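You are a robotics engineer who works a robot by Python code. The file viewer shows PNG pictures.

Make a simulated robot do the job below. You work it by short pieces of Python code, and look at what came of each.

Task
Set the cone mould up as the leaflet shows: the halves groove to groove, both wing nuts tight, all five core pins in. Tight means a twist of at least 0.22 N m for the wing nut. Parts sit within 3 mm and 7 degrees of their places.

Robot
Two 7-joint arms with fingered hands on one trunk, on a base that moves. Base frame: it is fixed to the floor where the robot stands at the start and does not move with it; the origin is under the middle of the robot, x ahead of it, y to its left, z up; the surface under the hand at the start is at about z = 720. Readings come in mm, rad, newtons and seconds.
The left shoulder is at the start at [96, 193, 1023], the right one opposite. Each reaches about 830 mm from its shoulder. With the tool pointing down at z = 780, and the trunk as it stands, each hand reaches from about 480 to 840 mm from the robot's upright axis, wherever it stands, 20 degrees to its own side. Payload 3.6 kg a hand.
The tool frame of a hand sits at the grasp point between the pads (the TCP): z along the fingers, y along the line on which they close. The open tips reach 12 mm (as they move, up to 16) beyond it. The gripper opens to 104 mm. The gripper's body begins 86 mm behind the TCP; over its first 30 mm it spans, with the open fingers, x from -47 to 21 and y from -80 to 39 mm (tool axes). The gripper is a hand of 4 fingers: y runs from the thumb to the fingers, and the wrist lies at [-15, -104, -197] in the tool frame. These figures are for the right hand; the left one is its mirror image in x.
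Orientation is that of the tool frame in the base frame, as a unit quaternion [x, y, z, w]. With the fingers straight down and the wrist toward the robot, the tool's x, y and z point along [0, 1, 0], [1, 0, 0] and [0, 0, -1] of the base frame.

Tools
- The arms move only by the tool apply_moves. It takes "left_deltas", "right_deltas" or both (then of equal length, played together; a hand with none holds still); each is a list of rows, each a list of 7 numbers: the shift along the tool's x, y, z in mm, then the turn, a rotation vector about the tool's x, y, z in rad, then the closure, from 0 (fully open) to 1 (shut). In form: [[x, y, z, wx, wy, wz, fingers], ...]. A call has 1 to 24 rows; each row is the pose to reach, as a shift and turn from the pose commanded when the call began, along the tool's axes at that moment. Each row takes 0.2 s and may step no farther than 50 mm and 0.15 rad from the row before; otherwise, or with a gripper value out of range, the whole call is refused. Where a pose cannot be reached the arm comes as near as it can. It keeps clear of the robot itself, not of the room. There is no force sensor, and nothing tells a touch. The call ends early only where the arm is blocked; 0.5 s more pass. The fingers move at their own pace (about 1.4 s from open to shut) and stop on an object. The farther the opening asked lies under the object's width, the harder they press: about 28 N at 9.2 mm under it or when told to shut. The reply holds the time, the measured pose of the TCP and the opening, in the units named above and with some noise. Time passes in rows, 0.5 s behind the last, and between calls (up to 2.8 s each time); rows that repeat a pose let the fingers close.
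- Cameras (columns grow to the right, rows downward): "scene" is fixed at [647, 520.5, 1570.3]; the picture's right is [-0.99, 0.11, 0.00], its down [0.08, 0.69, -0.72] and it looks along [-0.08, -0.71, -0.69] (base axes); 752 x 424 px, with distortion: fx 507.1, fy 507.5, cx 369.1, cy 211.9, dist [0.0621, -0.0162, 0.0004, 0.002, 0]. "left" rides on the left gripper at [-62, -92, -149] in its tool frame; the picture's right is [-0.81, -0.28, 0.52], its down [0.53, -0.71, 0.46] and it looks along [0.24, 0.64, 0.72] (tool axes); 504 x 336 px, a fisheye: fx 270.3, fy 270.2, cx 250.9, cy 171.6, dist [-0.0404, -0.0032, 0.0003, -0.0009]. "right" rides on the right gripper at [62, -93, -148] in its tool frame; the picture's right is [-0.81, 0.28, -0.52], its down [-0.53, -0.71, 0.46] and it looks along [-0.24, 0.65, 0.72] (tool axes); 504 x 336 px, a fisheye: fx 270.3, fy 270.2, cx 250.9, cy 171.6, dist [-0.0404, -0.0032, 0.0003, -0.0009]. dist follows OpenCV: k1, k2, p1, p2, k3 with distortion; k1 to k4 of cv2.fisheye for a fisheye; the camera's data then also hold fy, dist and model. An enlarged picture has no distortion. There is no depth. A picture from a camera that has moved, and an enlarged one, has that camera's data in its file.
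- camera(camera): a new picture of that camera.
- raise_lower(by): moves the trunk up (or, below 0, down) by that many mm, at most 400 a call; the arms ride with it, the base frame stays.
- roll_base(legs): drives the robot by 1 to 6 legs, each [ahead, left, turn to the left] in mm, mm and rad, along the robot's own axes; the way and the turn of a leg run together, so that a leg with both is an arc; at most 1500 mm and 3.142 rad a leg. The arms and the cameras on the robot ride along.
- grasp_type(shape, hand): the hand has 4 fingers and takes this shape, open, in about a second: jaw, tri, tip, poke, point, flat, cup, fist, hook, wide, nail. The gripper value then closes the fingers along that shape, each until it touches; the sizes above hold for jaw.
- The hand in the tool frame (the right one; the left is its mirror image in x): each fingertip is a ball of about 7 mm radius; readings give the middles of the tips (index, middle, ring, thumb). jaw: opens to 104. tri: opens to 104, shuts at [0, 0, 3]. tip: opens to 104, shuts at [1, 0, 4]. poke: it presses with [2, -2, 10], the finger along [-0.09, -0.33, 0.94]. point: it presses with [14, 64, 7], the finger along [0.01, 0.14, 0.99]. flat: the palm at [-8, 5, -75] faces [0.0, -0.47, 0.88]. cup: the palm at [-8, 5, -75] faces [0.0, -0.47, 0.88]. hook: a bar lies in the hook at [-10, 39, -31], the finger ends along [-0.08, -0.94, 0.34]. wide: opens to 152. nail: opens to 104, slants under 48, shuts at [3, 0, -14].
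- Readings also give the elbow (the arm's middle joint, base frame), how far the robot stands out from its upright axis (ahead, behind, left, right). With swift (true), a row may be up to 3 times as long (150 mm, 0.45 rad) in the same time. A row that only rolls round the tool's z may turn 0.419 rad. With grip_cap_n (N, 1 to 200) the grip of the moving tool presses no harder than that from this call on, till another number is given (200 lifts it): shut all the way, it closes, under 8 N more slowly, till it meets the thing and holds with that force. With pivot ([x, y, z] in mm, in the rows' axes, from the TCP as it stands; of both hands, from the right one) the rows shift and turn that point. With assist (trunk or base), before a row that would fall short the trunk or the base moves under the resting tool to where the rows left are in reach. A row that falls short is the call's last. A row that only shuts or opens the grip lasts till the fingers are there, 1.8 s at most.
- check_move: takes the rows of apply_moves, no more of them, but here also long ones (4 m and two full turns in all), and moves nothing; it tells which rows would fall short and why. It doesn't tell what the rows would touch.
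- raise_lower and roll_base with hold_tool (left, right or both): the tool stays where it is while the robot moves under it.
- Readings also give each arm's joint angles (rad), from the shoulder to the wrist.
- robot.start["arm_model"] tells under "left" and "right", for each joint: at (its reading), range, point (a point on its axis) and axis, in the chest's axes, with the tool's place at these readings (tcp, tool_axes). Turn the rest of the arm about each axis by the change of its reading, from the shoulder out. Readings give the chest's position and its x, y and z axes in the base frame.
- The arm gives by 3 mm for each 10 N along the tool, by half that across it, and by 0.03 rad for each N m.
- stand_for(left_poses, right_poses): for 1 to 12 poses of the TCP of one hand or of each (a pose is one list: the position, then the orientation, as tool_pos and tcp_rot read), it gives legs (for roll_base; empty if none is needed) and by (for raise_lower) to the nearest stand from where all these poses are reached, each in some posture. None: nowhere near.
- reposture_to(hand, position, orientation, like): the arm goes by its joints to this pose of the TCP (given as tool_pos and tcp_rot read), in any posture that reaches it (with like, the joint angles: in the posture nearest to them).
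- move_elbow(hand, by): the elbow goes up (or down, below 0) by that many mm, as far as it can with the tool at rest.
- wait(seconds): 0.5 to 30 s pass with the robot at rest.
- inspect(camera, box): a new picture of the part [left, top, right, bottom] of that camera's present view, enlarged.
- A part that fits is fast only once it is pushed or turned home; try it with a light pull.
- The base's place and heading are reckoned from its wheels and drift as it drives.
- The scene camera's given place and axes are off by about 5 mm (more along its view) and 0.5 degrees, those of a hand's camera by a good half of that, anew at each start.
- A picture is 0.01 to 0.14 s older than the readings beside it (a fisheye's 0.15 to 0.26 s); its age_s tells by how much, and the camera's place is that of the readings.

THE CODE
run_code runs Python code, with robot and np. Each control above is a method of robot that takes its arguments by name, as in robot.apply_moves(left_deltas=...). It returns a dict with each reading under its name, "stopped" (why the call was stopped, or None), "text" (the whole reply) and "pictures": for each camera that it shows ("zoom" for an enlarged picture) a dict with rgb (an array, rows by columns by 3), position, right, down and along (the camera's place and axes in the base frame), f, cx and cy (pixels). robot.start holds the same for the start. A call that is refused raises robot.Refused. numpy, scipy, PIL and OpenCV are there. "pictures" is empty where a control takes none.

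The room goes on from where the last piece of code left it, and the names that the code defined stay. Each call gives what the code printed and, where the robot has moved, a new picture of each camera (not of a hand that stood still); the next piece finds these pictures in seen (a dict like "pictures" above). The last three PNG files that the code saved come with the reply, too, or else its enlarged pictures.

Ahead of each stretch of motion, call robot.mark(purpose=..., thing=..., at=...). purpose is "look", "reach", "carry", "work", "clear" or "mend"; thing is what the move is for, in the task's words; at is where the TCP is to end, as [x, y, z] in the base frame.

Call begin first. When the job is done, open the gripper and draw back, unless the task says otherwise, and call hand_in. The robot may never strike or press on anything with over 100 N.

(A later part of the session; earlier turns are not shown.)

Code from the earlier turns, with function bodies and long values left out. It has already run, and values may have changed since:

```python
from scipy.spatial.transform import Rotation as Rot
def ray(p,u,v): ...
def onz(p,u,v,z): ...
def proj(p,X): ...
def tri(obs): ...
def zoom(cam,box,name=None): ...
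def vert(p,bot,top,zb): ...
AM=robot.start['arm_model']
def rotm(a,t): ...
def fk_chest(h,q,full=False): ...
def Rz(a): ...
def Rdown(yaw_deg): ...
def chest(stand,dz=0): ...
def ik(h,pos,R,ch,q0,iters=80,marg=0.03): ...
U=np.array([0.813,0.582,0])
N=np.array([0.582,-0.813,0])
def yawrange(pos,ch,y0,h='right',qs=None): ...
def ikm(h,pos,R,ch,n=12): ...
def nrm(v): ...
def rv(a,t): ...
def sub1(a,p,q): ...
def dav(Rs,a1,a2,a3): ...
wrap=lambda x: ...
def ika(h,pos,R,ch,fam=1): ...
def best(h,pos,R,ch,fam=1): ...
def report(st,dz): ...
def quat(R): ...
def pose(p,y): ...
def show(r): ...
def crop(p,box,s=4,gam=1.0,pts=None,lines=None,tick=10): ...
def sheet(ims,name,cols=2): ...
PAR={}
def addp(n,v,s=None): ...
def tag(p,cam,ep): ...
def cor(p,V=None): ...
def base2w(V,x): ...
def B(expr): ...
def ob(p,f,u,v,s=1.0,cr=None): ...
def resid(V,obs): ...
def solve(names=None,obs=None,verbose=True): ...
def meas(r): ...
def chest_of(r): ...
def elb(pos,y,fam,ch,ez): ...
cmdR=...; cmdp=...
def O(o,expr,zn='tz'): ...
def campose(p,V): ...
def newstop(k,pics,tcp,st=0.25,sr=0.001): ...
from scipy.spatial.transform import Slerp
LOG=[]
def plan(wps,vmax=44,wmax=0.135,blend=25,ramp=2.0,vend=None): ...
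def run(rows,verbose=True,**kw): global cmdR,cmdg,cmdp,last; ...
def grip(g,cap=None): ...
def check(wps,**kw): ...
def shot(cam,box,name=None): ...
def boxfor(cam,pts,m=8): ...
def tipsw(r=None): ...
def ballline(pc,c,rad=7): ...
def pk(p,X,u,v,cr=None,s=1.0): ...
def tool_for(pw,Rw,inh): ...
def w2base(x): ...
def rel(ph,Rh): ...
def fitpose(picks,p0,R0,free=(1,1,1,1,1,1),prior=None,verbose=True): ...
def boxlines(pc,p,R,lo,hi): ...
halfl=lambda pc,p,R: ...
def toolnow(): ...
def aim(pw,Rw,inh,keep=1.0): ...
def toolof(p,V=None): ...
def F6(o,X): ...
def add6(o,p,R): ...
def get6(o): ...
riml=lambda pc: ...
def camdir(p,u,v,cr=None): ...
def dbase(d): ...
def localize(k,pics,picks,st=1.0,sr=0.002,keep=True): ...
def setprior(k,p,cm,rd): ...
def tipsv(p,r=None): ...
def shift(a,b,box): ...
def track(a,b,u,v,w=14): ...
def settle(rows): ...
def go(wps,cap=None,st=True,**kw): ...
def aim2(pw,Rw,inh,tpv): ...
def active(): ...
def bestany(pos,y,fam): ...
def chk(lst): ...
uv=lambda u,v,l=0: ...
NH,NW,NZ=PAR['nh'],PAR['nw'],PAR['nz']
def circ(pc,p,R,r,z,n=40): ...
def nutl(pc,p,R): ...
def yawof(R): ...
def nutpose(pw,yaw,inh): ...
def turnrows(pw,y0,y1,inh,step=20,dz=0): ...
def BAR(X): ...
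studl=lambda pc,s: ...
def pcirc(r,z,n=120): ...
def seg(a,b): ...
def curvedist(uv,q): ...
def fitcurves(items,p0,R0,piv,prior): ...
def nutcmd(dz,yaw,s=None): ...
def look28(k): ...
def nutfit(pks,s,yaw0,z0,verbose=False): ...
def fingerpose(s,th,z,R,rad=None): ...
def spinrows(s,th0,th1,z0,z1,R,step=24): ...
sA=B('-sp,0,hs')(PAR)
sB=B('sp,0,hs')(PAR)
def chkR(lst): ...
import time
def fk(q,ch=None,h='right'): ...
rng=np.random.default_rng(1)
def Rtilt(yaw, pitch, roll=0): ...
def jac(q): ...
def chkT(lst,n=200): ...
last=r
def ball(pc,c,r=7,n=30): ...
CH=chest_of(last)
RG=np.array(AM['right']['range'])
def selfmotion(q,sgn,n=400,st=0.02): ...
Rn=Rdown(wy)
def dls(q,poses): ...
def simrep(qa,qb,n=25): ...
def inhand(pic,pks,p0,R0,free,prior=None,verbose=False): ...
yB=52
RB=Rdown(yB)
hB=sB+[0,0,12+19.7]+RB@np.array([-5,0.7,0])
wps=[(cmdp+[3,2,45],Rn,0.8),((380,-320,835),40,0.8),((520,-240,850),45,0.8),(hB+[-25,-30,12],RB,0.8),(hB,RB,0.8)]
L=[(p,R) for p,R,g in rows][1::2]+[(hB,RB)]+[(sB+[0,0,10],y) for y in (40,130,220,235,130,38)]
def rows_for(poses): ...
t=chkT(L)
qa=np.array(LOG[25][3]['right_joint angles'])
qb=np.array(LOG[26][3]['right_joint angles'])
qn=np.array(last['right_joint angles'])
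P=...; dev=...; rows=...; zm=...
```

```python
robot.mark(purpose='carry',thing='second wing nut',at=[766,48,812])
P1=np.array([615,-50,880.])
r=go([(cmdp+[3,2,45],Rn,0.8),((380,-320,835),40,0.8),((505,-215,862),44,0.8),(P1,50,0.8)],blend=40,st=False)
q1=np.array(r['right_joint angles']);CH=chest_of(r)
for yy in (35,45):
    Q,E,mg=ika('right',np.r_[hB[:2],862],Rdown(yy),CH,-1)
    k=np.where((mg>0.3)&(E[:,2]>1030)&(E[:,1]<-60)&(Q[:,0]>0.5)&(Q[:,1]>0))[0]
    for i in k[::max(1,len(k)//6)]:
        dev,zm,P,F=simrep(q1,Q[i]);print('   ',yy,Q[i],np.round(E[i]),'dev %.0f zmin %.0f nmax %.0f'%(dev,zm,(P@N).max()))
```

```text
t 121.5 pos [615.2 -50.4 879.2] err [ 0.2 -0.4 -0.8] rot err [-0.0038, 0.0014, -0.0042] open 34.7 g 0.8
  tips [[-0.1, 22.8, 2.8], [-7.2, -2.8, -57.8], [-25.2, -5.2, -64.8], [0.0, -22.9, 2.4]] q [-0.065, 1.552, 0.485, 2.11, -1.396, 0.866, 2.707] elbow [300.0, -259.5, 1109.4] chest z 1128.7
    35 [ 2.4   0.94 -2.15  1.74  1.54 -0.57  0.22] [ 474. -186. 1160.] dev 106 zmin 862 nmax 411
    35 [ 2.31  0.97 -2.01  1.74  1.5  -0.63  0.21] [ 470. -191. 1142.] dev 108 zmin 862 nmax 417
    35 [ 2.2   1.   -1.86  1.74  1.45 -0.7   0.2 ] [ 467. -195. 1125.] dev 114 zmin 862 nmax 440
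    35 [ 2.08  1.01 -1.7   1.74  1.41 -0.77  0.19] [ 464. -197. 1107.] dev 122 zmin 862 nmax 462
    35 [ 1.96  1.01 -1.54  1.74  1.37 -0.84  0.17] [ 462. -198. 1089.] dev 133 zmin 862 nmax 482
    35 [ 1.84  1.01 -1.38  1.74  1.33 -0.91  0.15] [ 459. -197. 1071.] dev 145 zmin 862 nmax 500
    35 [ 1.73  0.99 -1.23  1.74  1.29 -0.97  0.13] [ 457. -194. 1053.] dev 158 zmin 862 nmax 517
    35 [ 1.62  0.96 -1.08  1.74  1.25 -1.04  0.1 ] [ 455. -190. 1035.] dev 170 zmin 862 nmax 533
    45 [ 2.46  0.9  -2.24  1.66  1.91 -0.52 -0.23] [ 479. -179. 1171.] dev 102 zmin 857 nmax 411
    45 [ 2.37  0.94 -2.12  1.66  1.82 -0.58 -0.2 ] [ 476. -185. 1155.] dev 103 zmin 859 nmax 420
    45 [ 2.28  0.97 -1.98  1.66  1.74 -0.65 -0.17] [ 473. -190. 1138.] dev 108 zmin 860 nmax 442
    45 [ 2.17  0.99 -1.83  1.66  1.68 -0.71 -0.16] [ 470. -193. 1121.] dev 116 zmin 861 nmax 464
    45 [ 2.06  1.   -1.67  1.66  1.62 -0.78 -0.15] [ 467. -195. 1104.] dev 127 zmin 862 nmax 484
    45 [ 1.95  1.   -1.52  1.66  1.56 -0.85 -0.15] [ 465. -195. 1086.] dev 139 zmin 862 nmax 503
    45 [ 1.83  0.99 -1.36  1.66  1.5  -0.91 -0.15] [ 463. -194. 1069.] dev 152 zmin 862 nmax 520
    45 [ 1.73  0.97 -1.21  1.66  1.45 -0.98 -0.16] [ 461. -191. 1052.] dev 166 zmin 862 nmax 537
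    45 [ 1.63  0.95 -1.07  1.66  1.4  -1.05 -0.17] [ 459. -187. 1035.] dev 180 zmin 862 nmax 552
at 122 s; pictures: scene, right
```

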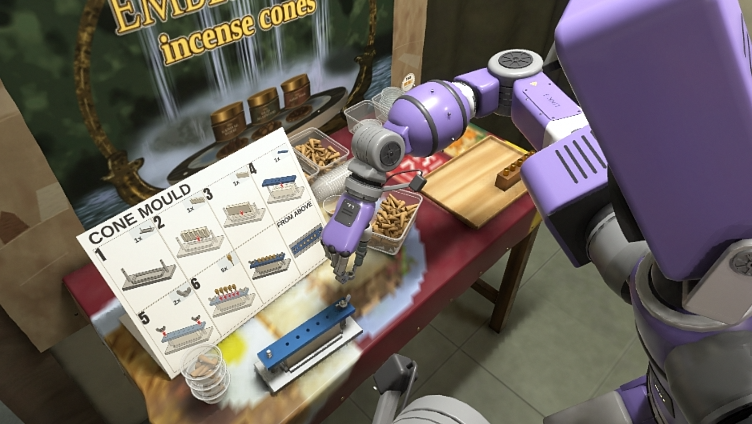

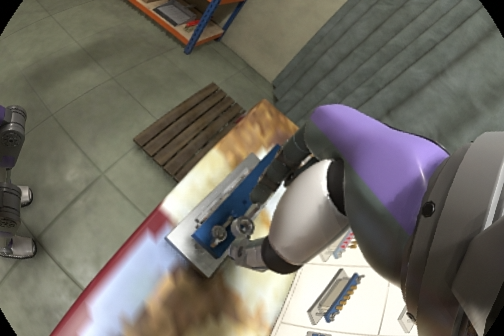

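```python
like=[2.17,0.99,-1.83,1.66,1.68,-0.71,-0.16]
def marg(qs):
    Q=np.array([q for q,e in qs]);m=np.minimum(Q-RG[:,0],RG[:,1]-Q);return np.round(m.min(0),2),round(np.abs(Q[:,5]).min(),2),np.round(np.abs(np.diff(Q,axis=0)).max(),2)
seq=[(np.r_[sB[:2],z],Rdown(45)) for z in (850,830,810)]
for k in range(3): seq+=[(sB+[0,0,8],Rdown(y)) for y in list(np.arange(45,-86,-10))+list(np.arange(-85,106,10))+list(np.arange(105,44,-10))]
qs=dls(like,seq);print(marg(qs),qs[-1])
seq=[(sB+(sA-sB)*s+[0,0,30],Rdown(45)) for s in np.linspace(0,1,6)]
for k in range(2): seq+=[(sA+[0,0,8],Rdown(y)) for y in list(np.arange(45,-76,-10))+list(np.arange(-75,116,10))+list(np.arange(115,44,-10))]
qs2=dls(qs[-1][0],seq);print(marg(qs2),qs2[-1])
tgt=np.r_[hB[:2],862];RB=Rdown(45)
r=robot.reposture_to(hand='right',position=[float(x) for x in tgt],orientation=[float(x) for x in Rot.from_matrix(RB).as_quat()],like=like)
last=r;show(r);print(r['text'][:200])
cmdp=tgt.copy();cmdR=RB
```

```text
(array([ 0.31,  0.62, -0.57,  0.65,  0.51,  0.14,  0.46]), np.float64(0.02), np.float64(0.93)) (array([ 2.66,  0.41, -3.01,  1.63,  1.06,  0.29,  1.02]), array([ 535.48,  -68.19, 1239.67]))
(array([-0.09,  0.78, -0.74,  0.17,  0.41,  0.36,  0.34]), np.float64(0.14), np.float64(0.62)) (array([ 2.92,  1.27, -2.91,  2.05,  1.74, -0.34, -0.32]), array([ 362.67, -245.72, 1168.27]))
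Traceback (most recent call last):
  File "code117", line 12, in <module>
    r=robot.reposture_to(hand='right',position=[float(x) for x in tgt],orientation=[float(x) for x in Rot.from_matrix(RB).as_quat()],like=like)
Refused: it found no way there; nothing moved
at 122 s; pictures: scene
```

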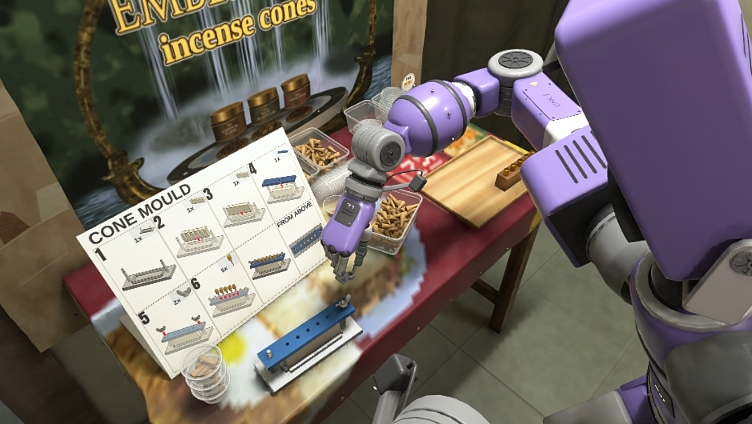

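```python
# how well does plain least-norm IK predict the real arm?  replay some logged strokes
for i0,i1 in [(32,33),(34,35)]:
    qa=np.array(LOG[i0][3]['right_joint angles']);pa,Ra=LOG[i0][:2];pb,Rb=LOG[i1][:2];ya,yb=yawof(Ra),yawof(Rb)
    o=dls(qa,[(pa+(pb-pa)*s,Rdown(ya+(yb-ya)*s)) for s in np.linspace(0,1,20)]);print(o[-1],LOG[i1][3]['right_joint angles'],LOG[i1][3]['right_elbow'])
for like in ([2.17,0.99,-1.83,1.66,1.68,-0.71,-0.16],[1.83,0.99,-1.36,1.66,1.5,-0.91,-0.15],[1.5,0.87,-0.83,1.62,1.38,-1.2,-0.32]):
    seq=[(np.r_[sB[:2],z],Rdown(45)) for z in (850,830,810)];q=dls(like,seq)[-1][0]
    for k in range(4):
        qs=dls(q,[(sB+[0,0,8],Rdown(y)) for y in list(np.arange(45,-86,-5))+list(np.arange(-85,106,5))+list(np.arange(105,44,-5))]);q=qs[-1][0];print(k,q,np.round(qs[-1][1]),marg(qs))
```

```text
(array([ 0.85,  1.4 , -0.66,  2.06, -1.92,  0.7 ,  3.19]), array([ 317.2 , -254.08, 1057.62])) [0.445, 1.033, -0.021, 2.089, -2.065, 1.052, 3.002] [288.3, -219.0, 953.6]
(array([ 0.61,  1.12, -0.03,  2.03, -1.72,  1.19,  2.73]), array([ 311.2 , -230.1 ,  983.36])) [0.607, 1.108, -0.021, 2.035, -1.728, 1.204, 2.728] [311.3, -227.2, 982.8]
0 [ 2.15  0.94 -1.98  1.63  1.67 -0.55 -0.16] [ 479. -185. 1113.] (array([0.81, 0.88, 0.59, 0.65, 0.64, 0.12, 0.58]), np.float64(0.55), np.float64(0.21))
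1 [ 2.23  0.92 -2.09  1.63  1.73 -0.49 -0.17] [ 483. -181. 1127.] (array([0.73, 0.87, 0.47, 0.65, 0.59, 0.17, 0.55]), np.float64(0.49), np.float64(0.23))
2 [ 2.31  0.89 -2.21  1.63  1.81 -0.43 -0.2 ] [ 488. -176. 1141.] (array([0.62, 0.86, 0.3 , 0.65, 0.54, 0.23, 0.52]), np.float64(0.4), np.float64(0.27))
3 [ 2.37  0.85 -2.32  1.63  1.89 -0.38 -0.24] [ 493. -169. 1154.] (array([0.49, 0.84, 0.08, 0.65, 0.5 , 0.3 , 0.49]), np.float64(0.28), np.float64(0.36))
0 [ 1.8   0.98 -1.47  1.63  1.47 -0.77 -0.16] [ 463. -191. 1057.] (array([ 1.16,  0.84,  1.09,  0.65,  0.87, -0.08,  0.78]), np.float64(0.77), np.float64(0.17))
1 [ 1.85  0.98 -1.55  1.63  1.5  -0.74 -0.16] [ 465. -191. 1066.] (array([ 1.11,  0.86,  1.01,  0.65,  0.83, -0.05,  0.74]), np.float64(0.74), np.float64(0.17))
2 [ 1.91  0.98 -1.64  1.63  1.53 -0.7  -0.15] [ 468. -191. 1075.] (array([ 1.05,  0.87,  0.93,  0.65,  0.79, -0.02,  0.7 ]), np.float64(0.7), np.float64(0.18))
3 [ 1.98  0.97 -1.73  1.63  1.56 -0.66 -0.15] [ 471. -190. 1085.] (array([0.99, 0.88, 0.84, 0.65, 0.75, 0.02, 0.66]), np.float64(0.66), np.float64(0.19))
0 [ 1.42  0.89 -0.92  1.63  1.29 -1.02 -0.22] [ 449. -176.  992.] (array([ 1.33,  0.69,  1.61,  0.65,  1.16, -0.19,  1.11]), np.float64(1.02), np.float64(0.14))
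1 [ 1.46  0.9  -0.98  1.63  1.31 -0.99 -0.21] [ 451. -179. 1000.] (array([ 1.31,  0.71,  1.57,  0.65,  1.12, -0.18,  1.07]), np.float64(0.99), np.float64(0.14))
2 [ 1.5   0.92 -1.04  1.63  1.33 -0.96 -0.2 ] [ 452. -181. 1007.] (array([ 1.29,  0.73,  1.52,  0.65,  1.09, -0.18,  1.03]), np.float64(0.96), np.float64(0.14))
3 [ 1.54  0.93 -1.1   1.63  1.35 -0.93 -0.19] [ 454. -184. 1015.] (array([ 1.27,  0.75,  1.46,  0.65,  1.06, -0.17,  0.99]), np.float64(0.93), np.float64(0.14))
at 122 s; pictures: none, as the robot has not moved
```

```python
done=False
for z,yy,ez in [(900,35,1110),(900,45,1140),(900,20,1100),(930,35,1140),(930,10,1120),(900,0,1100)]:
    tgt=np.r_[hB[:2]-[10,10],z];RB=Rdown(yy)
    Q,E,mg=ika('right',tgt,RB,CH,-1)
    k=np.where((mg>0.25)&(E[:,1]<-60)&(Q[:,0]>0.5)&(Q[:,1]>0)&(Q[:,2]<0))[0];i=k[np.argmin(abs(E[k,2]-ez))]
    dev,zm,P,F=simrep(q1,Q[i]);print(z,yy,Q[i],np.round(E[i]),'dev %.0f zmin %.0f nmax %.0f'%(dev,zm,(P@N).max()))
    if dev>175 or (P@N).max()>540: continue
    try:
        r=robot.reposture_to(hand='right',position=[float(x) for x in tgt],orientation=[float(x) for x in Rot.from_matrix(RB).as_quat()],like=[float(x) for x in Q[i]])
        last=r;show(r);cmdp=tgt.copy();cmdR=RB;done=True;break
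    except robot.Refused as e: print('  ',e)
```

```text
900 35 [ 2.09  1.07 -1.59  1.79  1.45 -0.88  0.16] [ 450. -208. 1111.] dev 121 zmin 880 nmax 482
   it found no way there; nothing moved
900 45 [ 2.32  1.03 -1.9   1.72  1.75 -0.76 -0.17] [ 456. -202. 1145.] dev 101 zmin 880 nmax 462
   it found no way there; nothing moved
900 20 [ 1.98  1.06 -1.46  1.88  1.17 -1.02  0.57] [ 451. -206. 1096.] dev 129 zmin 880 nmax 479
   it found no way there; nothing moved
930 35 [ 2.33  1.06 -1.81  1.79  1.56 -0.85  0.16] [ 450. -206. 1148.] dev 98 zmin 880 nmax 463
   it found no way there; nothing moved
930 10 [ 2.11  1.04 -1.53  1.93  1.12 -1.13  0.81] [ 457. -203. 1117.] dev 120 zmin 880 nmax 471
   it found no way there; nothing moved
900 0 [ 2.03  1.01 -1.52  1.95  0.96 -1.2   1.06] [ 465. -197. 1102.] dev 130 zmin 880 nmax 465
   it found no way there; nothing moved
at 122 s; pictures: scene
```

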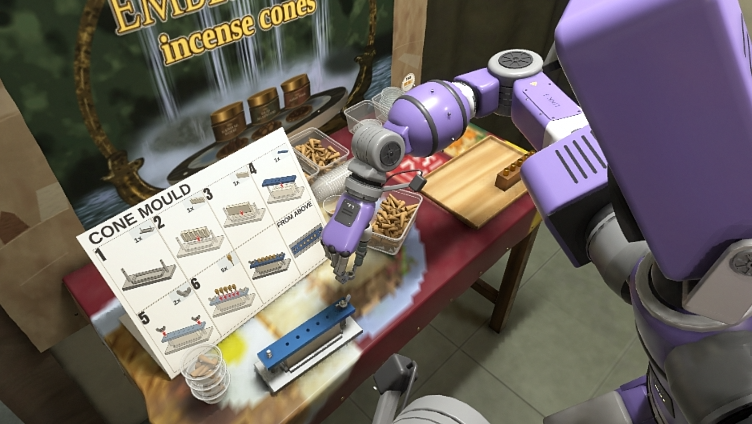

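```python
m_=AM['right'];AT=np.array(m_['at']);PT=np.array(m_['point']);AX=np.array(m_['axis']);AX/=np.linalg.norm(AX,axis=1)[:,None]
KX=[np.array([[0,-a[2],a[1]],[a[2],0,-a[0]],[-a[1],a[0],0]]) for a in AX]
def bfk(Q):
    B_=len(Q);c,Rc=CH;R=np.tile(Rc,(B_,1,1));t=np.tile(c,(B_,1));pts=[];ax=[]
    for i in range(7):
        pts.append(R@PT[i]+t);ax.append(R@AX[i]);d=(Q[:,i]-AT[i])[:,None,None]
        Ri=np.eye(3)+np.sin(d)*KX[i]+(1-np.cos(d))*(KX[i]@KX[i]);t=np.einsum('bij,bj->bi',R,PT[i]-Ri@PT[i])+t;R=R@Ri
    p=R@np.array(m_['tcp'])+t;pts=np.stack(pts,1);ax=np.stack(ax,1)
    J=np.concatenate([np.cross(ax,p[:,None]-pts)/300,ax],2).transpose(0,2,1)
    return p,R@np.array(m_['tool_axes']).T,J,pts
def btrack(Q,Ps,Rs,lam=1e-4,its=3,w=np.ones(7)):
    """Ps (B,T,3), Rs (B,T,3,3)"""
    Q=Q.copy();out=[];err=[];el=[]
    for t in range(Ps.shape[1]):
        for it in range(its):
            p,R,J,pts=bfk(Q);e=np.c_[(Ps[:,t]-p)/300,Rot.from_matrix(Rs[:,t]@R.transpose(0,2,1)).as_rotvec()]
            W=np.tile(w,(len(Q),1))
            for k in range(2):
                JW=J*W[:,None,:];dq=np.einsum('bji,bj->bi',JW,np.linalg.solve(JW@J.transpose(0,2,1)+lam*np.eye(6),e[...,None])[...,0])
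                hit=((Q+dq>RG[:,1])|(Q+dq<RG[:,0]));W=np.where(hit,1e-4,W)
            dq/=np.maximum(1,np.abs(dq).max(1)/0.3)[:,None]
            Q=np.clip(Q+dq,RG[:,0],RG[:,1])
        p,R,J,pts=bfk(Q);err.append(np.linalg.norm(np.c_[(Ps[:,t]-p)/300,Rot.from_matrix(Rs[:,t]@R.transpose(0,2,1)).as_rotvec()],axis=1));out.append(Q.copy());el.append(pts[:,3])
    return np.stack(out,1),np.stack(err,1),np.stack(el,1)
def resamp(rows,T):
    rows=[(cmdp,cmdR,0)]+rows;s=np.arange(len(rows));x=np.linspace(0,len(rows)-1,T+1)[1:]
    P=np.array([r[0] for r in rows]);return np.stack([np.interp(x,s,P[:,k]) for k in range(3)],1),Slerp(s,Rot.from_matrix([r[1] for r in rows]))(x).as_matrix()
def mk(par):
    a1,n1,z1,y1,p1,r1,a2,n2_,z2,y2,p2,r2,y3=par
    pos=lambda a,n,z:a*U+n*N+np.array([0,0,z])
    return [(pos(a1,n1,z1),Rtilt(y1,p1,r1),0.8),(pos(a2,n2_,z2),Rtilt(y2,p2,r2),0.8),(np.r_[hB[:2],850],Rdown(y3),0.8)]
print(cmdp@U,cmdp@N,hB@U,hB@N)
lo=np.array([520,300,850,30,10,-40, 600,330,850,-50,0,-40,-20]);hi=np.array([700,450,980,110,70,40, 760,490,980,40,65,40,45])
def evalp(PARS,q,lam=1e-4):
    RR_=[plan(mk(x),blend=45) for x in PARS];PR=[resamp(r_,60) for r_ in RR_]
    Qs,er,el=btrack(np.tile(q,(len(PARS),1)),np.array([a for a,b in PR]),np.array([b for a,b in PR]),lam=lam,its=2)
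    return Qs,er,el,np.array([len(r_) for r_ in RR_])
t0=time.time();PARS=lo+(hi-lo)*rng.random((1500,13))
Qs,er,el,nr=evalp(PARS,q1);print(time.time()-t0)
qe=Qs[:,-1];flip=(qe[:,5]<0)&(qe[:,4]>0.5)&(er.max(1)<0.03);good=flip&(qe[:,0]>1)
print(flip.sum(),good.sum())
for i in sorted(np.where(good)[0],key=lambda i:nr[i])[:12]: print(nr[i],np.round(PARS[i]).astype(int).tolist(),qe[i],np.round(el[i,-1]),'dq %.2f'%np.abs(np.diff(Qs[i],axis=0)).max())
```

```text
470.8949999999999 398.5799999999999 652.6532055710809 411.0526091684822
32.04672384262085
583 97
18 [543, 417, 940, 36, 41, 4, 733, 418, 975, 35, 43, 19, 30] [ 2.64  0.76 -2.56  1.77  1.48 -0.31  0.55] [ 491. -153. 1213.] dq 0.55
20 [602, 383, 920, 43, 57, 3, 616, 381, 937, -4, 28, -8, -6] [ 1.49  0.83 -0.97  1.89  0.67 -1.42  0.99] [ 467. -163.  997.] dq 0.19
20 [558, 438, 951, 52, 54, -7, 734, 442, 864, 5, 31, -5, -9] [ 2.15  0.9  -1.84  1.89  0.86 -1.13  1.38] [ 491. -174. 1117.] dq 0.45
21 [611, 379, 919, 46, 63, 8, 671, 451, 886, 9, 24, -6, 3] [ 2.08  0.95 -1.74  1.88  0.9  -1.02  1.1 ] [ 477. -186. 1104.] dq 0.25
21 [565, 377, 912, 57, 50, 1, 681, 465, 970, 15, 36, -1, -17] [ 2.58  0.65 -2.44  1.88  0.98 -0.93  1.81] [ 516. -122. 1213.] dq 0.60
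22 [547, 421, 890, 40, 48, -19, 623, 371, 932, -24, 5, 0, -1] [ 1.31  0.74 -0.7   1.88  0.62 -1.47  0.75] [ 456. -146.  957.] dq 0.34
22 [607, 326, 875, 51, 61, 3, 740, 451, 976, 10, 11, 4, 28] [ 2.64  0.77 -2.56  1.77  1.41 -0.33  0.63] [ 491. -153. 1213.] dq 0.31
22 [528, 437, 893, 50, 53, 8, 675, 449, 908, -11, 13, 6, 6] [ 1.95  0.97 -1.58  1.87  0.9  -1.05  0.99] [ 471. -189. 1084.] dq 0.59
22 [530, 415, 881, 33, 48, 32, 624, 389, 950, -7, 38, 14, 8] [ 1.4   0.85 -0.84  1.86  0.78 -1.31  0.66] [ 454. -168.  986.] dq 0.28
22 [524, 410, 855, 65, 44, -9, 735, 393, 888, 31, 29, 35, 24] [ 2.64  0.76 -2.57  1.8   1.26 -0.36  0.85] [ 492. -151. 1216.] dq 0.39
22 [568, 430, 931, 40, 65, 16, 613, 376, 918, 18, 17, 31, 4] [ 1.66  0.93 -1.2   1.88  0.82 -1.21  0.9 ] [ 465. -183. 1035.] dq 0.28
23 [597, 369, 852, 45, 69, -14, 655, 412, 942, 35, 8, 7, 2] [ 2.59  0.75 -2.45  1.88  0.96 -0.7   1.46] [ 499. -148. 1206.] dq 0.60
at 122 s; pictures: none, as the robot has not moved
```

```python
def robust(x,n=16):
    X=x+rng.normal(size=(n,13))*np.array([4,4,4,2,2,2,4,4,4,2,2,2,0]);X[0]=x
    RR_=[plan(mk(a),blend=45) for a in X];PR=[resamp(r_,60) for r_ in RR_];Ps=np.array([a for a,b in PR]);Rs=np.array([b for a,b in PR]);res=[]
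    for lam,w in ((1e-4,np.ones(7)),(3e-3,np.ones(7)),(1e-3,np.array([.6,.6,.8,.8,1.3,1.3,1.3]))):
        Qs,er,el=btrack(np.tile(q1,(n,1)),Ps,Rs,lam=lam,its=2,w=w);qe=Qs[:,-1]
        ok=(qe[:,5]<0)&(qe[:,4]>0.3)&(er.max(1)<0.03)&(qe[:,0]>1)&(el[:,-1,2]<1150)&(el[:,-1,2]>960)
        res.append((ok.mean(),np.abs(np.diff(Qs,axis=0+1)).max((1,2)).mean(),el[:,-1,2].mean(),el[:,-1,2].std()))
    return np.round(np.array(res),2).tolist(),len(RR_[0])
sel=[i for i in np.where(good)[0] if np.abs(np.diff(Qs[i],axis=0)).max()<0.3 and 960<el[i,-1,2]<1150 and nr[i]<=27]
for i in sorted(sel,key=lambda i:nr[i])[:14]: print(i,np.round(PARS[i]).astype(int).tolist(),robust(PARS[i]))
```

```text
1003 [602, 383, 920, 43, 57, 3, 616, 381, 937, -4, 28, -8, -6] ([[1.0, 0.19, 996.31, 4.91], [1.0, 0.18, 995.32, 5.02], [0.44, 0.17, 978.13, 73.64]], 20)
587 [611, 379, 919, 46, 63, 8, 671, 451, 886, 9, 24, -6, 3] ([[0.75, 0.25, 1143.31, 69.92], [0.81, 0.25, 1132.58, 63.06], [0.31, 0.28, 1191.83, 104.09]], 21)
617 [530, 415, 881, 33, 48, 32, 624, 389, 950, -7, 38, 14, 8] ([[0.62, 0.25, 1068.93, 123.11], [0.56, 0.25, 1085.24, 129.19], [0.25, 0.2, 977.64, 70.42]], 22)
869 [568, 430, 931, 40, 65, 16, 613, 376, 918, 18, 17, 31, 4] ([[1.0, 0.28, 1033.13, 8.37], [1.0, 0.3, 1028.45, 8.82], [1.0, 0.24, 990.38, 5.32]], 22)
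898 [575, 433, 908, 31, 59, 29, 628, 343, 915, 9, 61, 9, 5] ([[1.0, 0.14, 989.77, 3.87], [1.0, 0.14, 989.5, 3.86], [0.0, 0.1, 948.19, 4.15]], 23)
436 [550, 409, 976, 46, 65, 26, 745, 435, 869, -13, 30, 0, -18] ([[1.0, 0.29, 1015.62, 9.49], [1.0, 0.28, 1013.43, 9.2], [0.94, 0.19, 971.95, 7.21]], 24)
586 [553, 439, 928, 52, 64, 11, 753, 407, 941, -10, 20, 16, -4] ([[1.0, 0.3, 1060.38, 12.38], [1.0, 0.29, 1058.07, 12.07], [1.0, 0.17, 1004.64, 10.72]], 24)
812 [616, 325, 925, 43, 65, 0, 742, 474, 930, -12, 16, -15, 27] ([[1.0, 0.3, 1069.37, 7.63], [1.0, 0.28, 1068.12, 7.45], [1.0, 0.18, 1024.47, 5.49]], 24)
903 [535, 383, 902, 59, 62, 14, 734, 386, 906, 14, 52, -1, 30] ([[1.0, 0.2, 1092.81, 10.52], [1.0, 0.2, 1091.8, 10.04], [1.0, 0.12, 1027.79, 9.17]], 24)
377 [599, 301, 965, 38, 59, 18, 712, 393, 912, 16, 52, -29, 38] ([[0.81, 0.2, 1093.45, 72.11], [0.81, 0.16, 1093.38, 73.0], [0.81, 0.17, 1053.05, 80.83]], 25)
488 [563, 427, 859, 46, 62, 31, 673, 437, 878, -1, 31, 17, 32] ([[0.62, 0.31, 1125.24, 99.83], [0.75, 0.21, 1100.7, 88.35], [0.12, 0.37, 1221.6, 83.89]], 25)
503 [534, 369, 850, 62, 47, -21, 603, 413, 963, 13, 50, 22, -1] ([[1.0, 0.12, 997.61, 3.65], [1.0, 0.12, 997.31, 3.58], [0.69, 0.12, 962.77, 3.63]], 25)
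631 [625, 348, 912, 32, 70, 37, 652, 386, 927, 18, 28, 5, -10] ([[0.94, 0.17, 1064.06, 52.54], [1.0, 0.15, 1050.49, 9.01], [0.94, 0.15, 1011.99, 65.22]], 25)
704 [552, 430, 933, 35, 59, 5, 710, 470, 943, -10, 61, 16, 17] ([[1.0, 0.23, 1015.94, 4.77], [1.0, 0.23, 1015.17, 4.79], [1.0, 0.13, 971.35, 4.66]], 25)
at 122 s; pictures: none, as the robot has not moved
```

```python
x=PARS[903].copy();wps=mk(x);wps[-1]=(np.r_[hB[:2],845],wps[-1][1],0.8)
rows=plan(wps,blend=45);print(len(rows))
pts=np.array([[0,0,20],[0,-68,-50],[62,-93,-148],[-15,-104,-197],[0,40,-30]],float)
A_=np.array([pts@R.T+p for p,R,g in rows]);print('min z',A_[:,:,2].min(0),'max n',(A_@N).max(0))
L=[(p,R) for p,R,g in rows];L=L[0:4:2]+L[4:-6]+L[-5::2]
L+=[(sB+[0,0,10],y) for y in (30,-85,10,100,-20)]
t=chkT(L);print(len(L),t)
if t.startswith('every'):
    robot.mark(purpose='carry',thing='second wing nut',at=[766,48,812])
    r=run(rows)
```

```text
24
min z [825.   869.59 910.   907.48 875.  ] max n [411.05 418.65 402.21 493.51 414.8 ]
24 every row is in reach
t 126.7 pos [769.4  47.1 844.9] err [-0.68  1.43 -0.1 ] rot err [0.002, 0.0035, 0.0007] open 34.9 g 0.8
  tips [[-0.1, 22.8, 2.8], [-7.2, -2.8, -57.8], [-25.2, -5.2, -64.8], [0.0, -22.9, 2.4]] q [1.965, 1.005, -1.593, 1.754, 1.265, -0.81, 0.326] elbow [461.1, -196.8, 1085.7] chest z 1127.3
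at 127 s; pictures: scene, right
```

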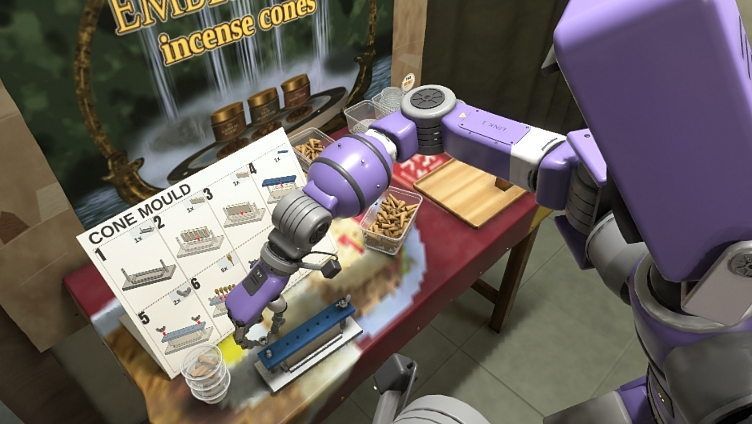

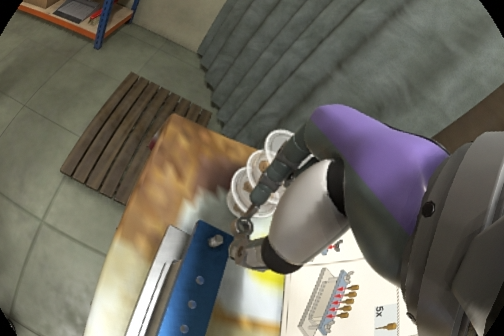

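```python
zr=shot('right',[198,190,278,270]);zs=shot('scene',[240,322,290,366])
tp,tR=toolof(zr,PAR);print(tp)
pn_=tp+tR@np.array([0,0,19.3]);Rn_=Rz(np.radians(yawof(tR)))
H,W=zr['rgb'].shape[:2]
crop(zr,[40,120,420,420],4,gam=0.8,tick=10,lines=studl(cor(zr),sB)+nutl(cor(zr),pn_,Rn_)).save('b2.png')
crop(zs,[200,40,560,400],4,gam=0.8,tick=10,lines=studl(cor(zs),sB)+nutl(cor(zs),pn_,Rn_)).save('b1.png')
```

```text
[770.67  45.54 844.52]
at 127 s; pictures: b2.png, b1.png
```

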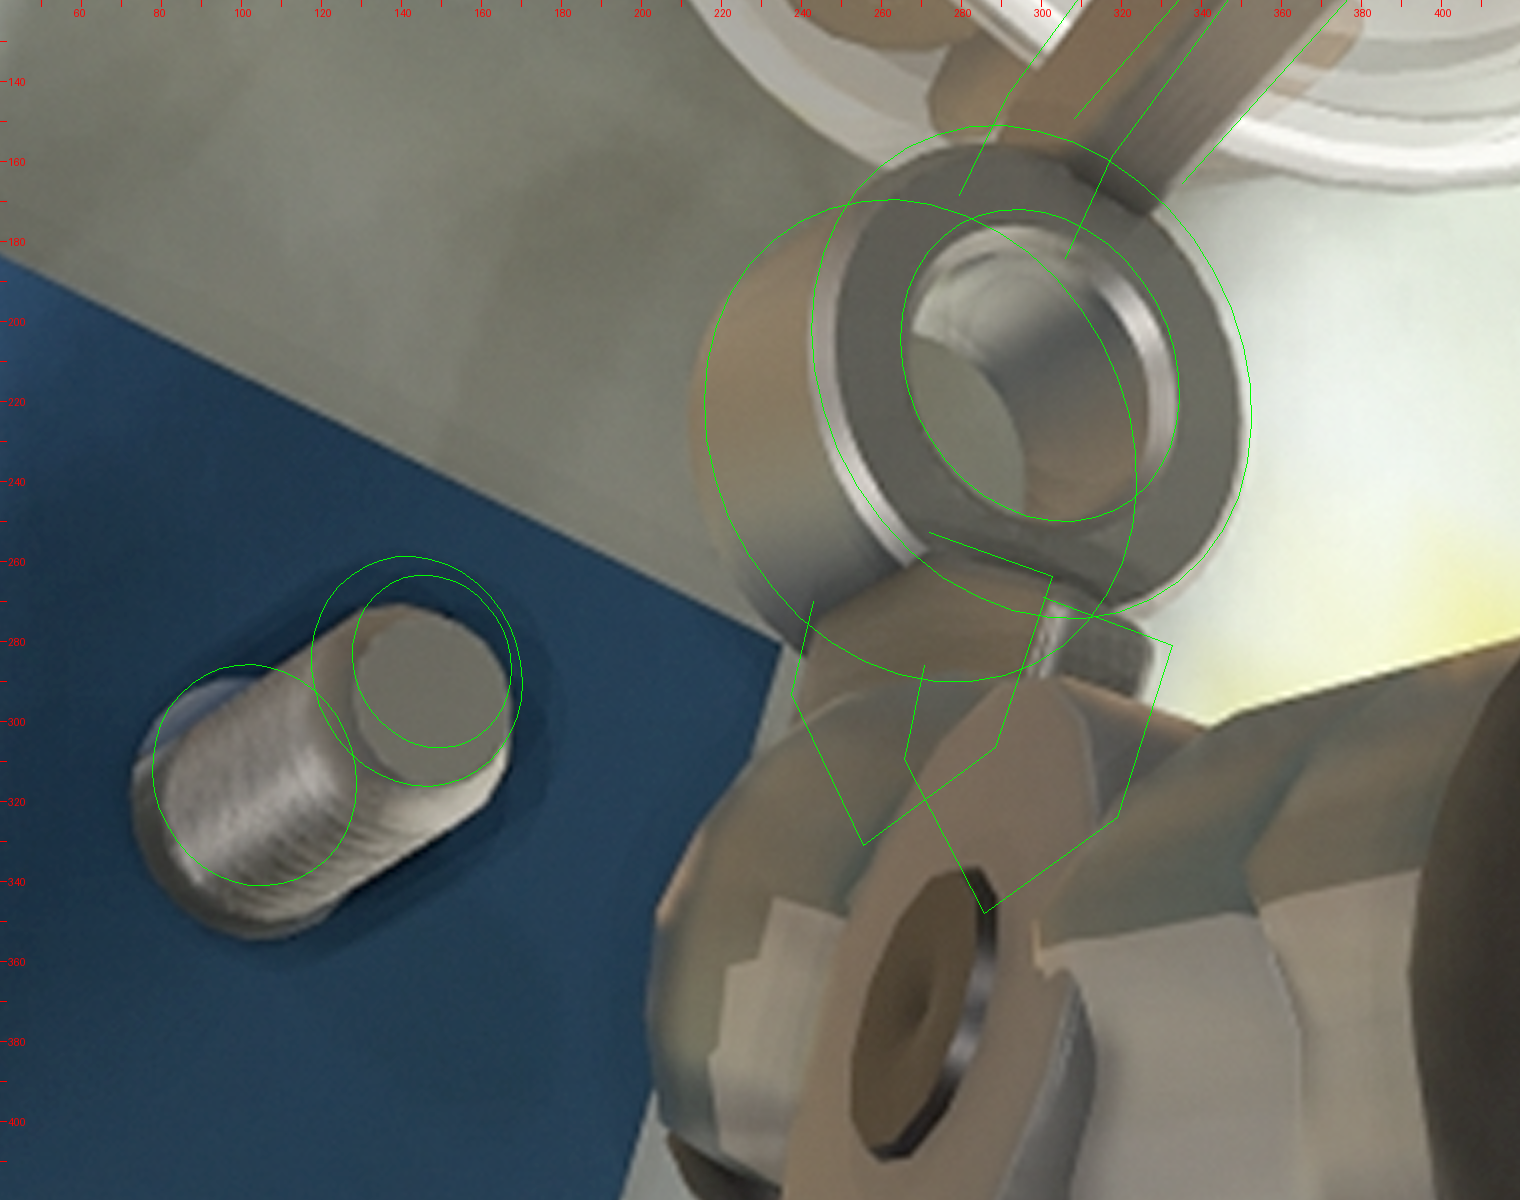

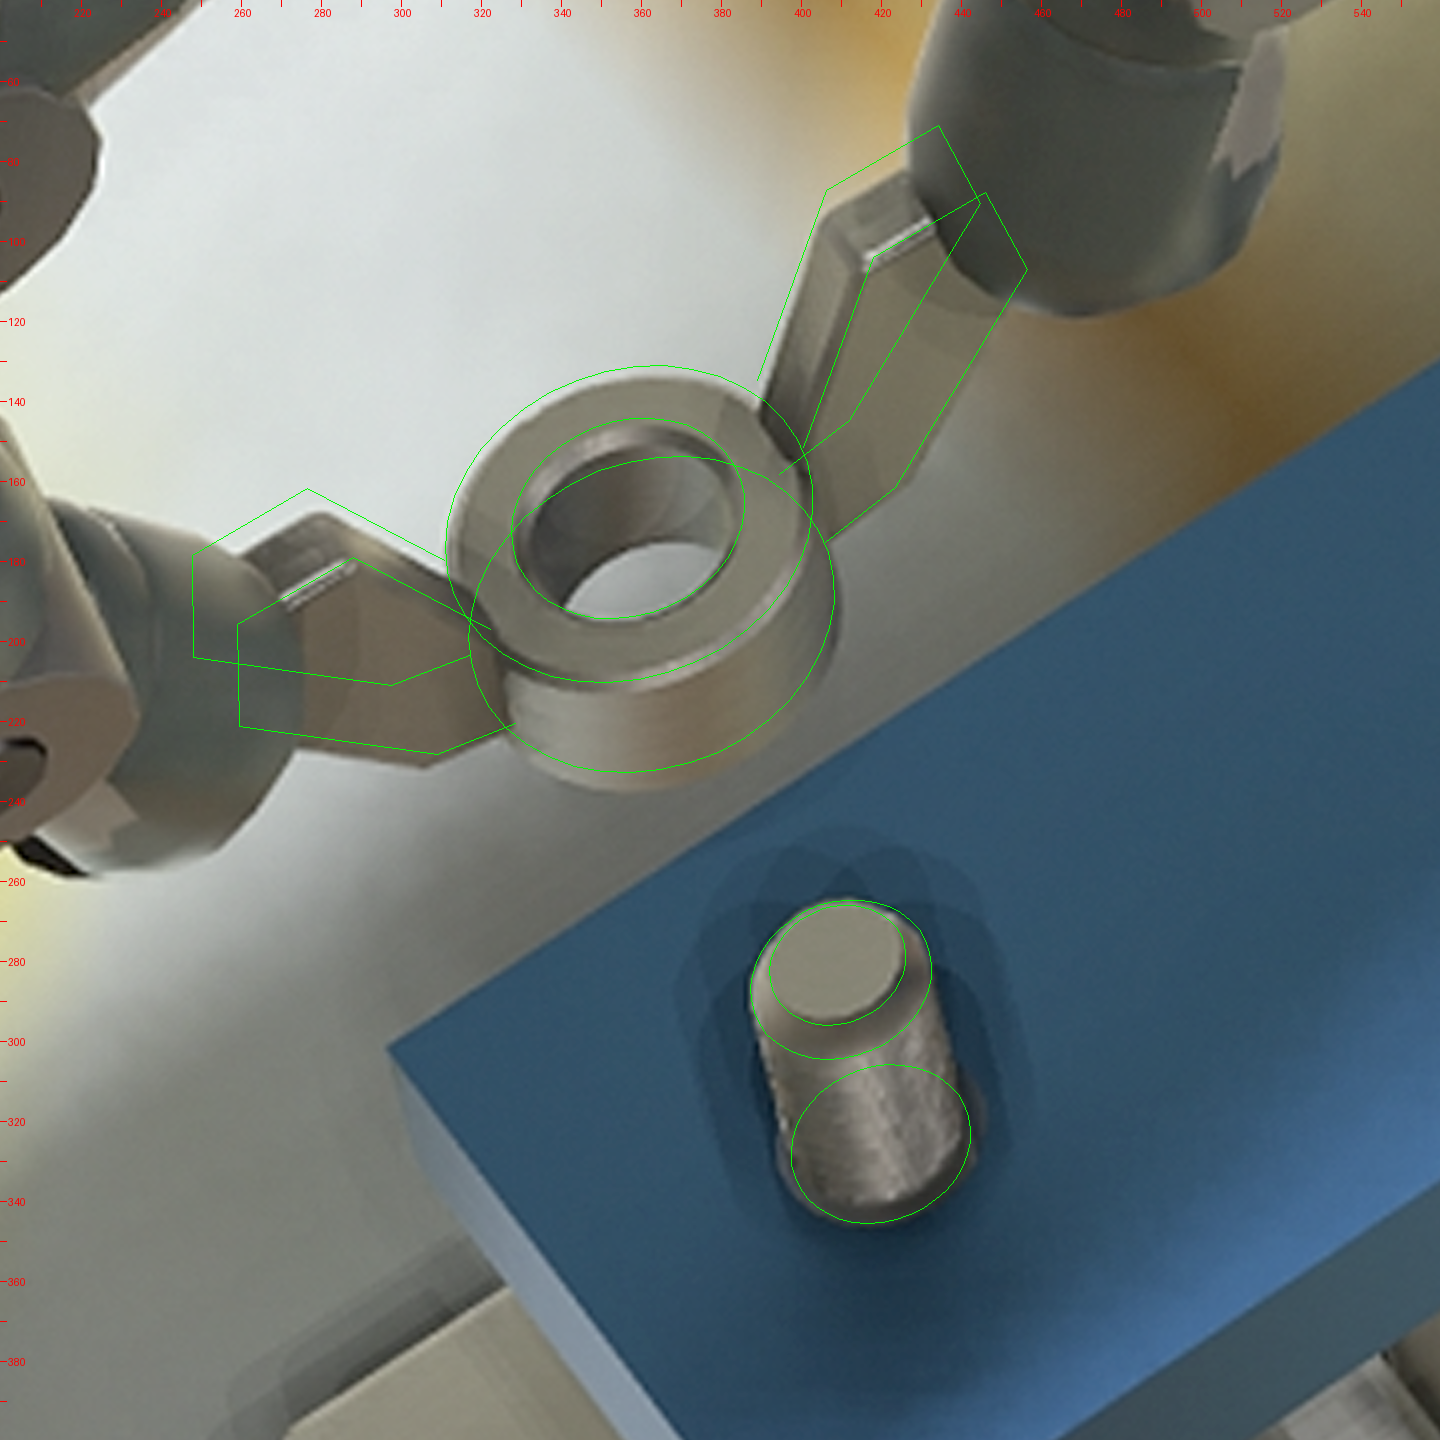

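```python
def anchor(pic,X,u,v):
    """corrected hand picture, shifted across its view so that X falls on (u,v)"""
    c=cor(pic);o,d=ray(c,u,v);sh=(X-o)-d*((X-o)@d);c=dict(c);c['position']=o+sh;return c,sh
ca,sh=anchor(zr,sB,147,293.5);cs=cor(zs)
X,res=tri([(ca,299.3,213.5),(cs,357,169.8)]);print(sh,X,res)
tpv=tp+sh;inh_=tR.T@(X-[0,0,7.9]-tpv);print('tool',tpv,'cmd',cmdp,'nut bottom in tool',inh_,'rel stud',X-[0,0,7.9]-sB)
```

```text
[0.63 0.91 0.33] [770.41  46.28 834.07] [0.0, 0.0]
tool [771.3   46.46 844.85] cmd [770.08  45.67 845.  ] nut bottom in tool [ 0.26 -0.81 18.68] rel stud [ 4.7  -1.92 25.92]
at 127 s; pictures: none, as the robot has not moved
```

```python
robot.mark(purpose='carry',thing='second wing nut',at=[766,48,812])
inhB=np.array([0.26,-0.81,18.7])
def tcp_for(pb,y,inh): return np.array(pb)-Rdown(y)@inh
off=np.array([-0.6,-0.4,0])
r=go([(tcp_for(sB+[0,0,2.5],95,inhB)+off,95,0.8)],wmax=0.14)
zr=shot('right',[198,190,278,270]);zs=shot('scene',[240,322,290,366])
tp,tR=toolof(zr,PAR);print(tp,[l for l in r['text'].split('\n') if 'allow' in l])
pn_=tp+tR@inhB;Rn_=Rz(np.radians(yawof(tR)))
cB=BAR((95,18,10.3));print(cB)
crop(zr,[40,60,420,420],3,gam=0.8,tick=10,lines=studl(cor(zr),sB)+nutl(cor(zr),pn_,Rn_)).save('b2.png')
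crop(zs,[200,40,560,400],3,gam=0.8,tick=10,lines=studl(cor(zs),sB)+nutl(cor(zs),pn_,Rn_)).save('b1.png')
```

```text
t 129.2 pos [764.7  48.7 820.7] err [-0.59  0.07 -0.75] rot err [-0.0041, 0.0018, -0.0012] open 34.9 g 0.8
  tips [[-0.1, 22.8, 2.8], [-7.2, -2.8, -57.8], [-25.2, -5.2, -64.8], [0.0, -22.9, 2.4]] q [1.859, 0.745, -1.431, 1.14, 2.047, -1.293, -1.388] elbow [514.6, -137.6, 1057.8] chest z 1127.8
[763.2   47.56 821.78] ["right joints allow a turn about the tool's z of: [4.014, -1.047]"]
<function BAR.<locals>.<lambda> at 0x7f149cabec00>
at 129 s; pictures: scene, right, b2.png, b1.png
```

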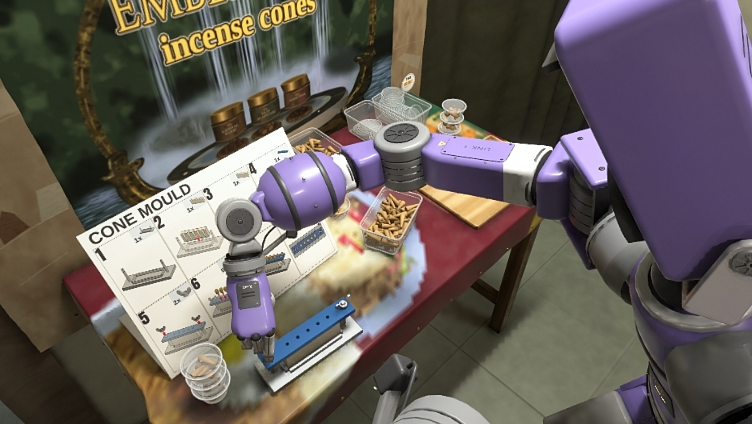

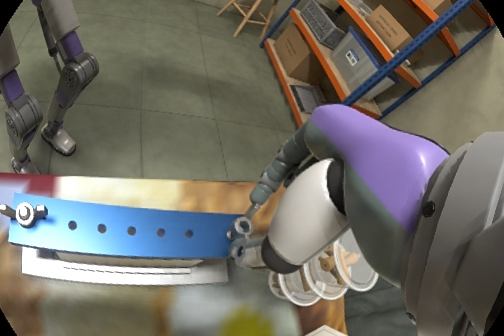

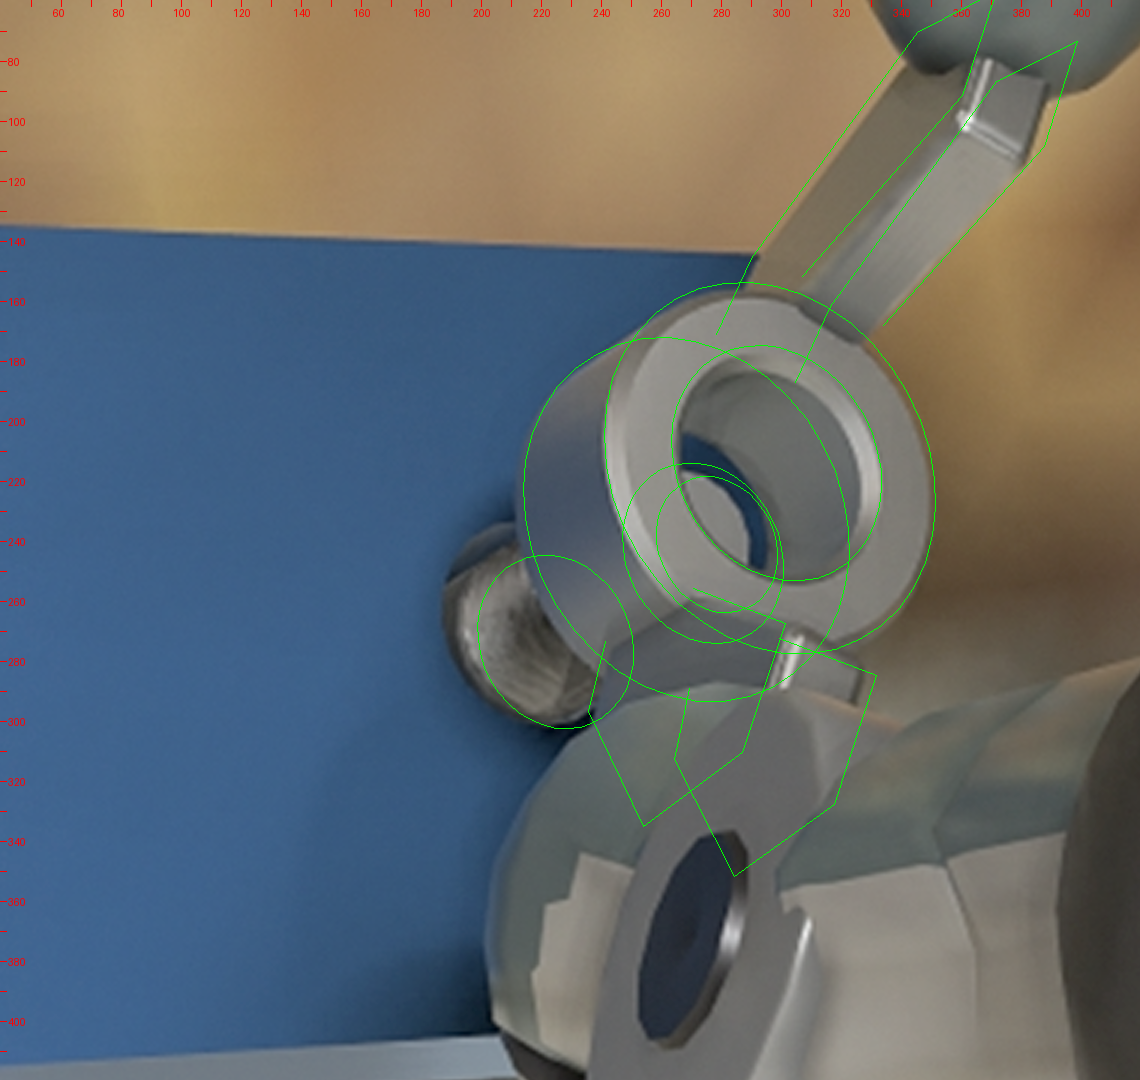

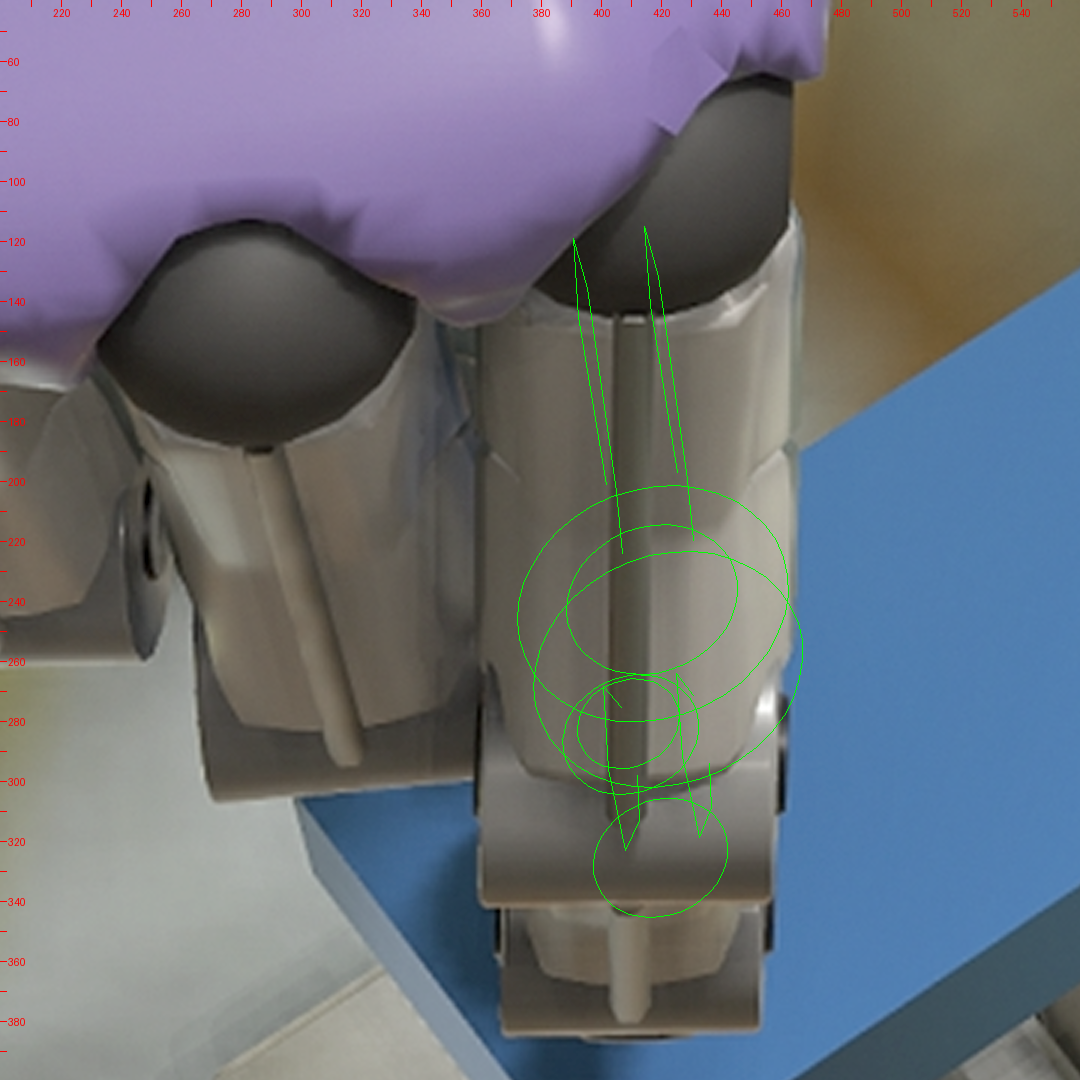

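```python
def toolz(pic,X,u,v,z):
    """tool position such that X falls on (u,v) and the TCP is at height z"""
    c=cor(pic);o,d=ray(c,u,v);tp,tR=toolof(pic,PAR);o2=X-d*((X[2]-(o[2]+z-tp[2]))/d[2]);return tp+o2-o,tR
for z in (820.9,821.4):
    tpv,tR=toolz(zr,sB,269.3,239,z);print(tpv,'cmd',cmdp,'nut rel stud',tpv+tR@inhB-sB)
```

```text
[764.78  48.62 820.9 ] cmd [765.29  48.63 821.45] nut rel stud [-1.13 -0.46  1.95]
[764.62  48.33 821.4 ] cmd [765.29  48.63 821.45] nut rel stud [-1.3  -0.75  2.45]
at 129 s; pictures: none, as the robot has not moved
```

```python
t1=cmdp+[1.15,0.55,-1.0]
rows=[(t1+[0,0,dz],cmdR,0.8) for dz in (0,-1.5,-4,-7,-9.3,-9.8)]
r=run(rows)
zr=shot('right',[198,190,278,270])
tp,tR=toolof(zr,PAR);print(tp,cmdp)
pn_=tp+tR@inhB;Rn_=Rz(np.radians(yawof(tR)))
crop(zr,[140,40,440,380],3,gam=0.8,tick=10,lines=[circ(cor(zr),pn_,Rn_,5,NH),circ(cor(zr),pn_,Rn_,3,8.3)]).save('b2.png')
```

```text
t 130.5 pos [765.4  47.3 812.2] err [-1.04 -1.88  1.55] rot err [-0.0041, 0.0018, -0.0032] open 34.7 g 0.8
  tips [[1.3, 22.0, 3.1], [-7.2, -2.8, -57.8], [-25.2, -5.2, -64.8], [1.4, -24.0, 3.0]] q [1.843, 0.731, -1.428, 1.115, 2.042, -1.286, -1.403] elbow [514.7, -136.8, 1052.2] chest z 1128.3
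[765.59  47.81 811.42] [766.44  49.18 810.65]
at 131 s; pictures: scene, right, b2.png
```

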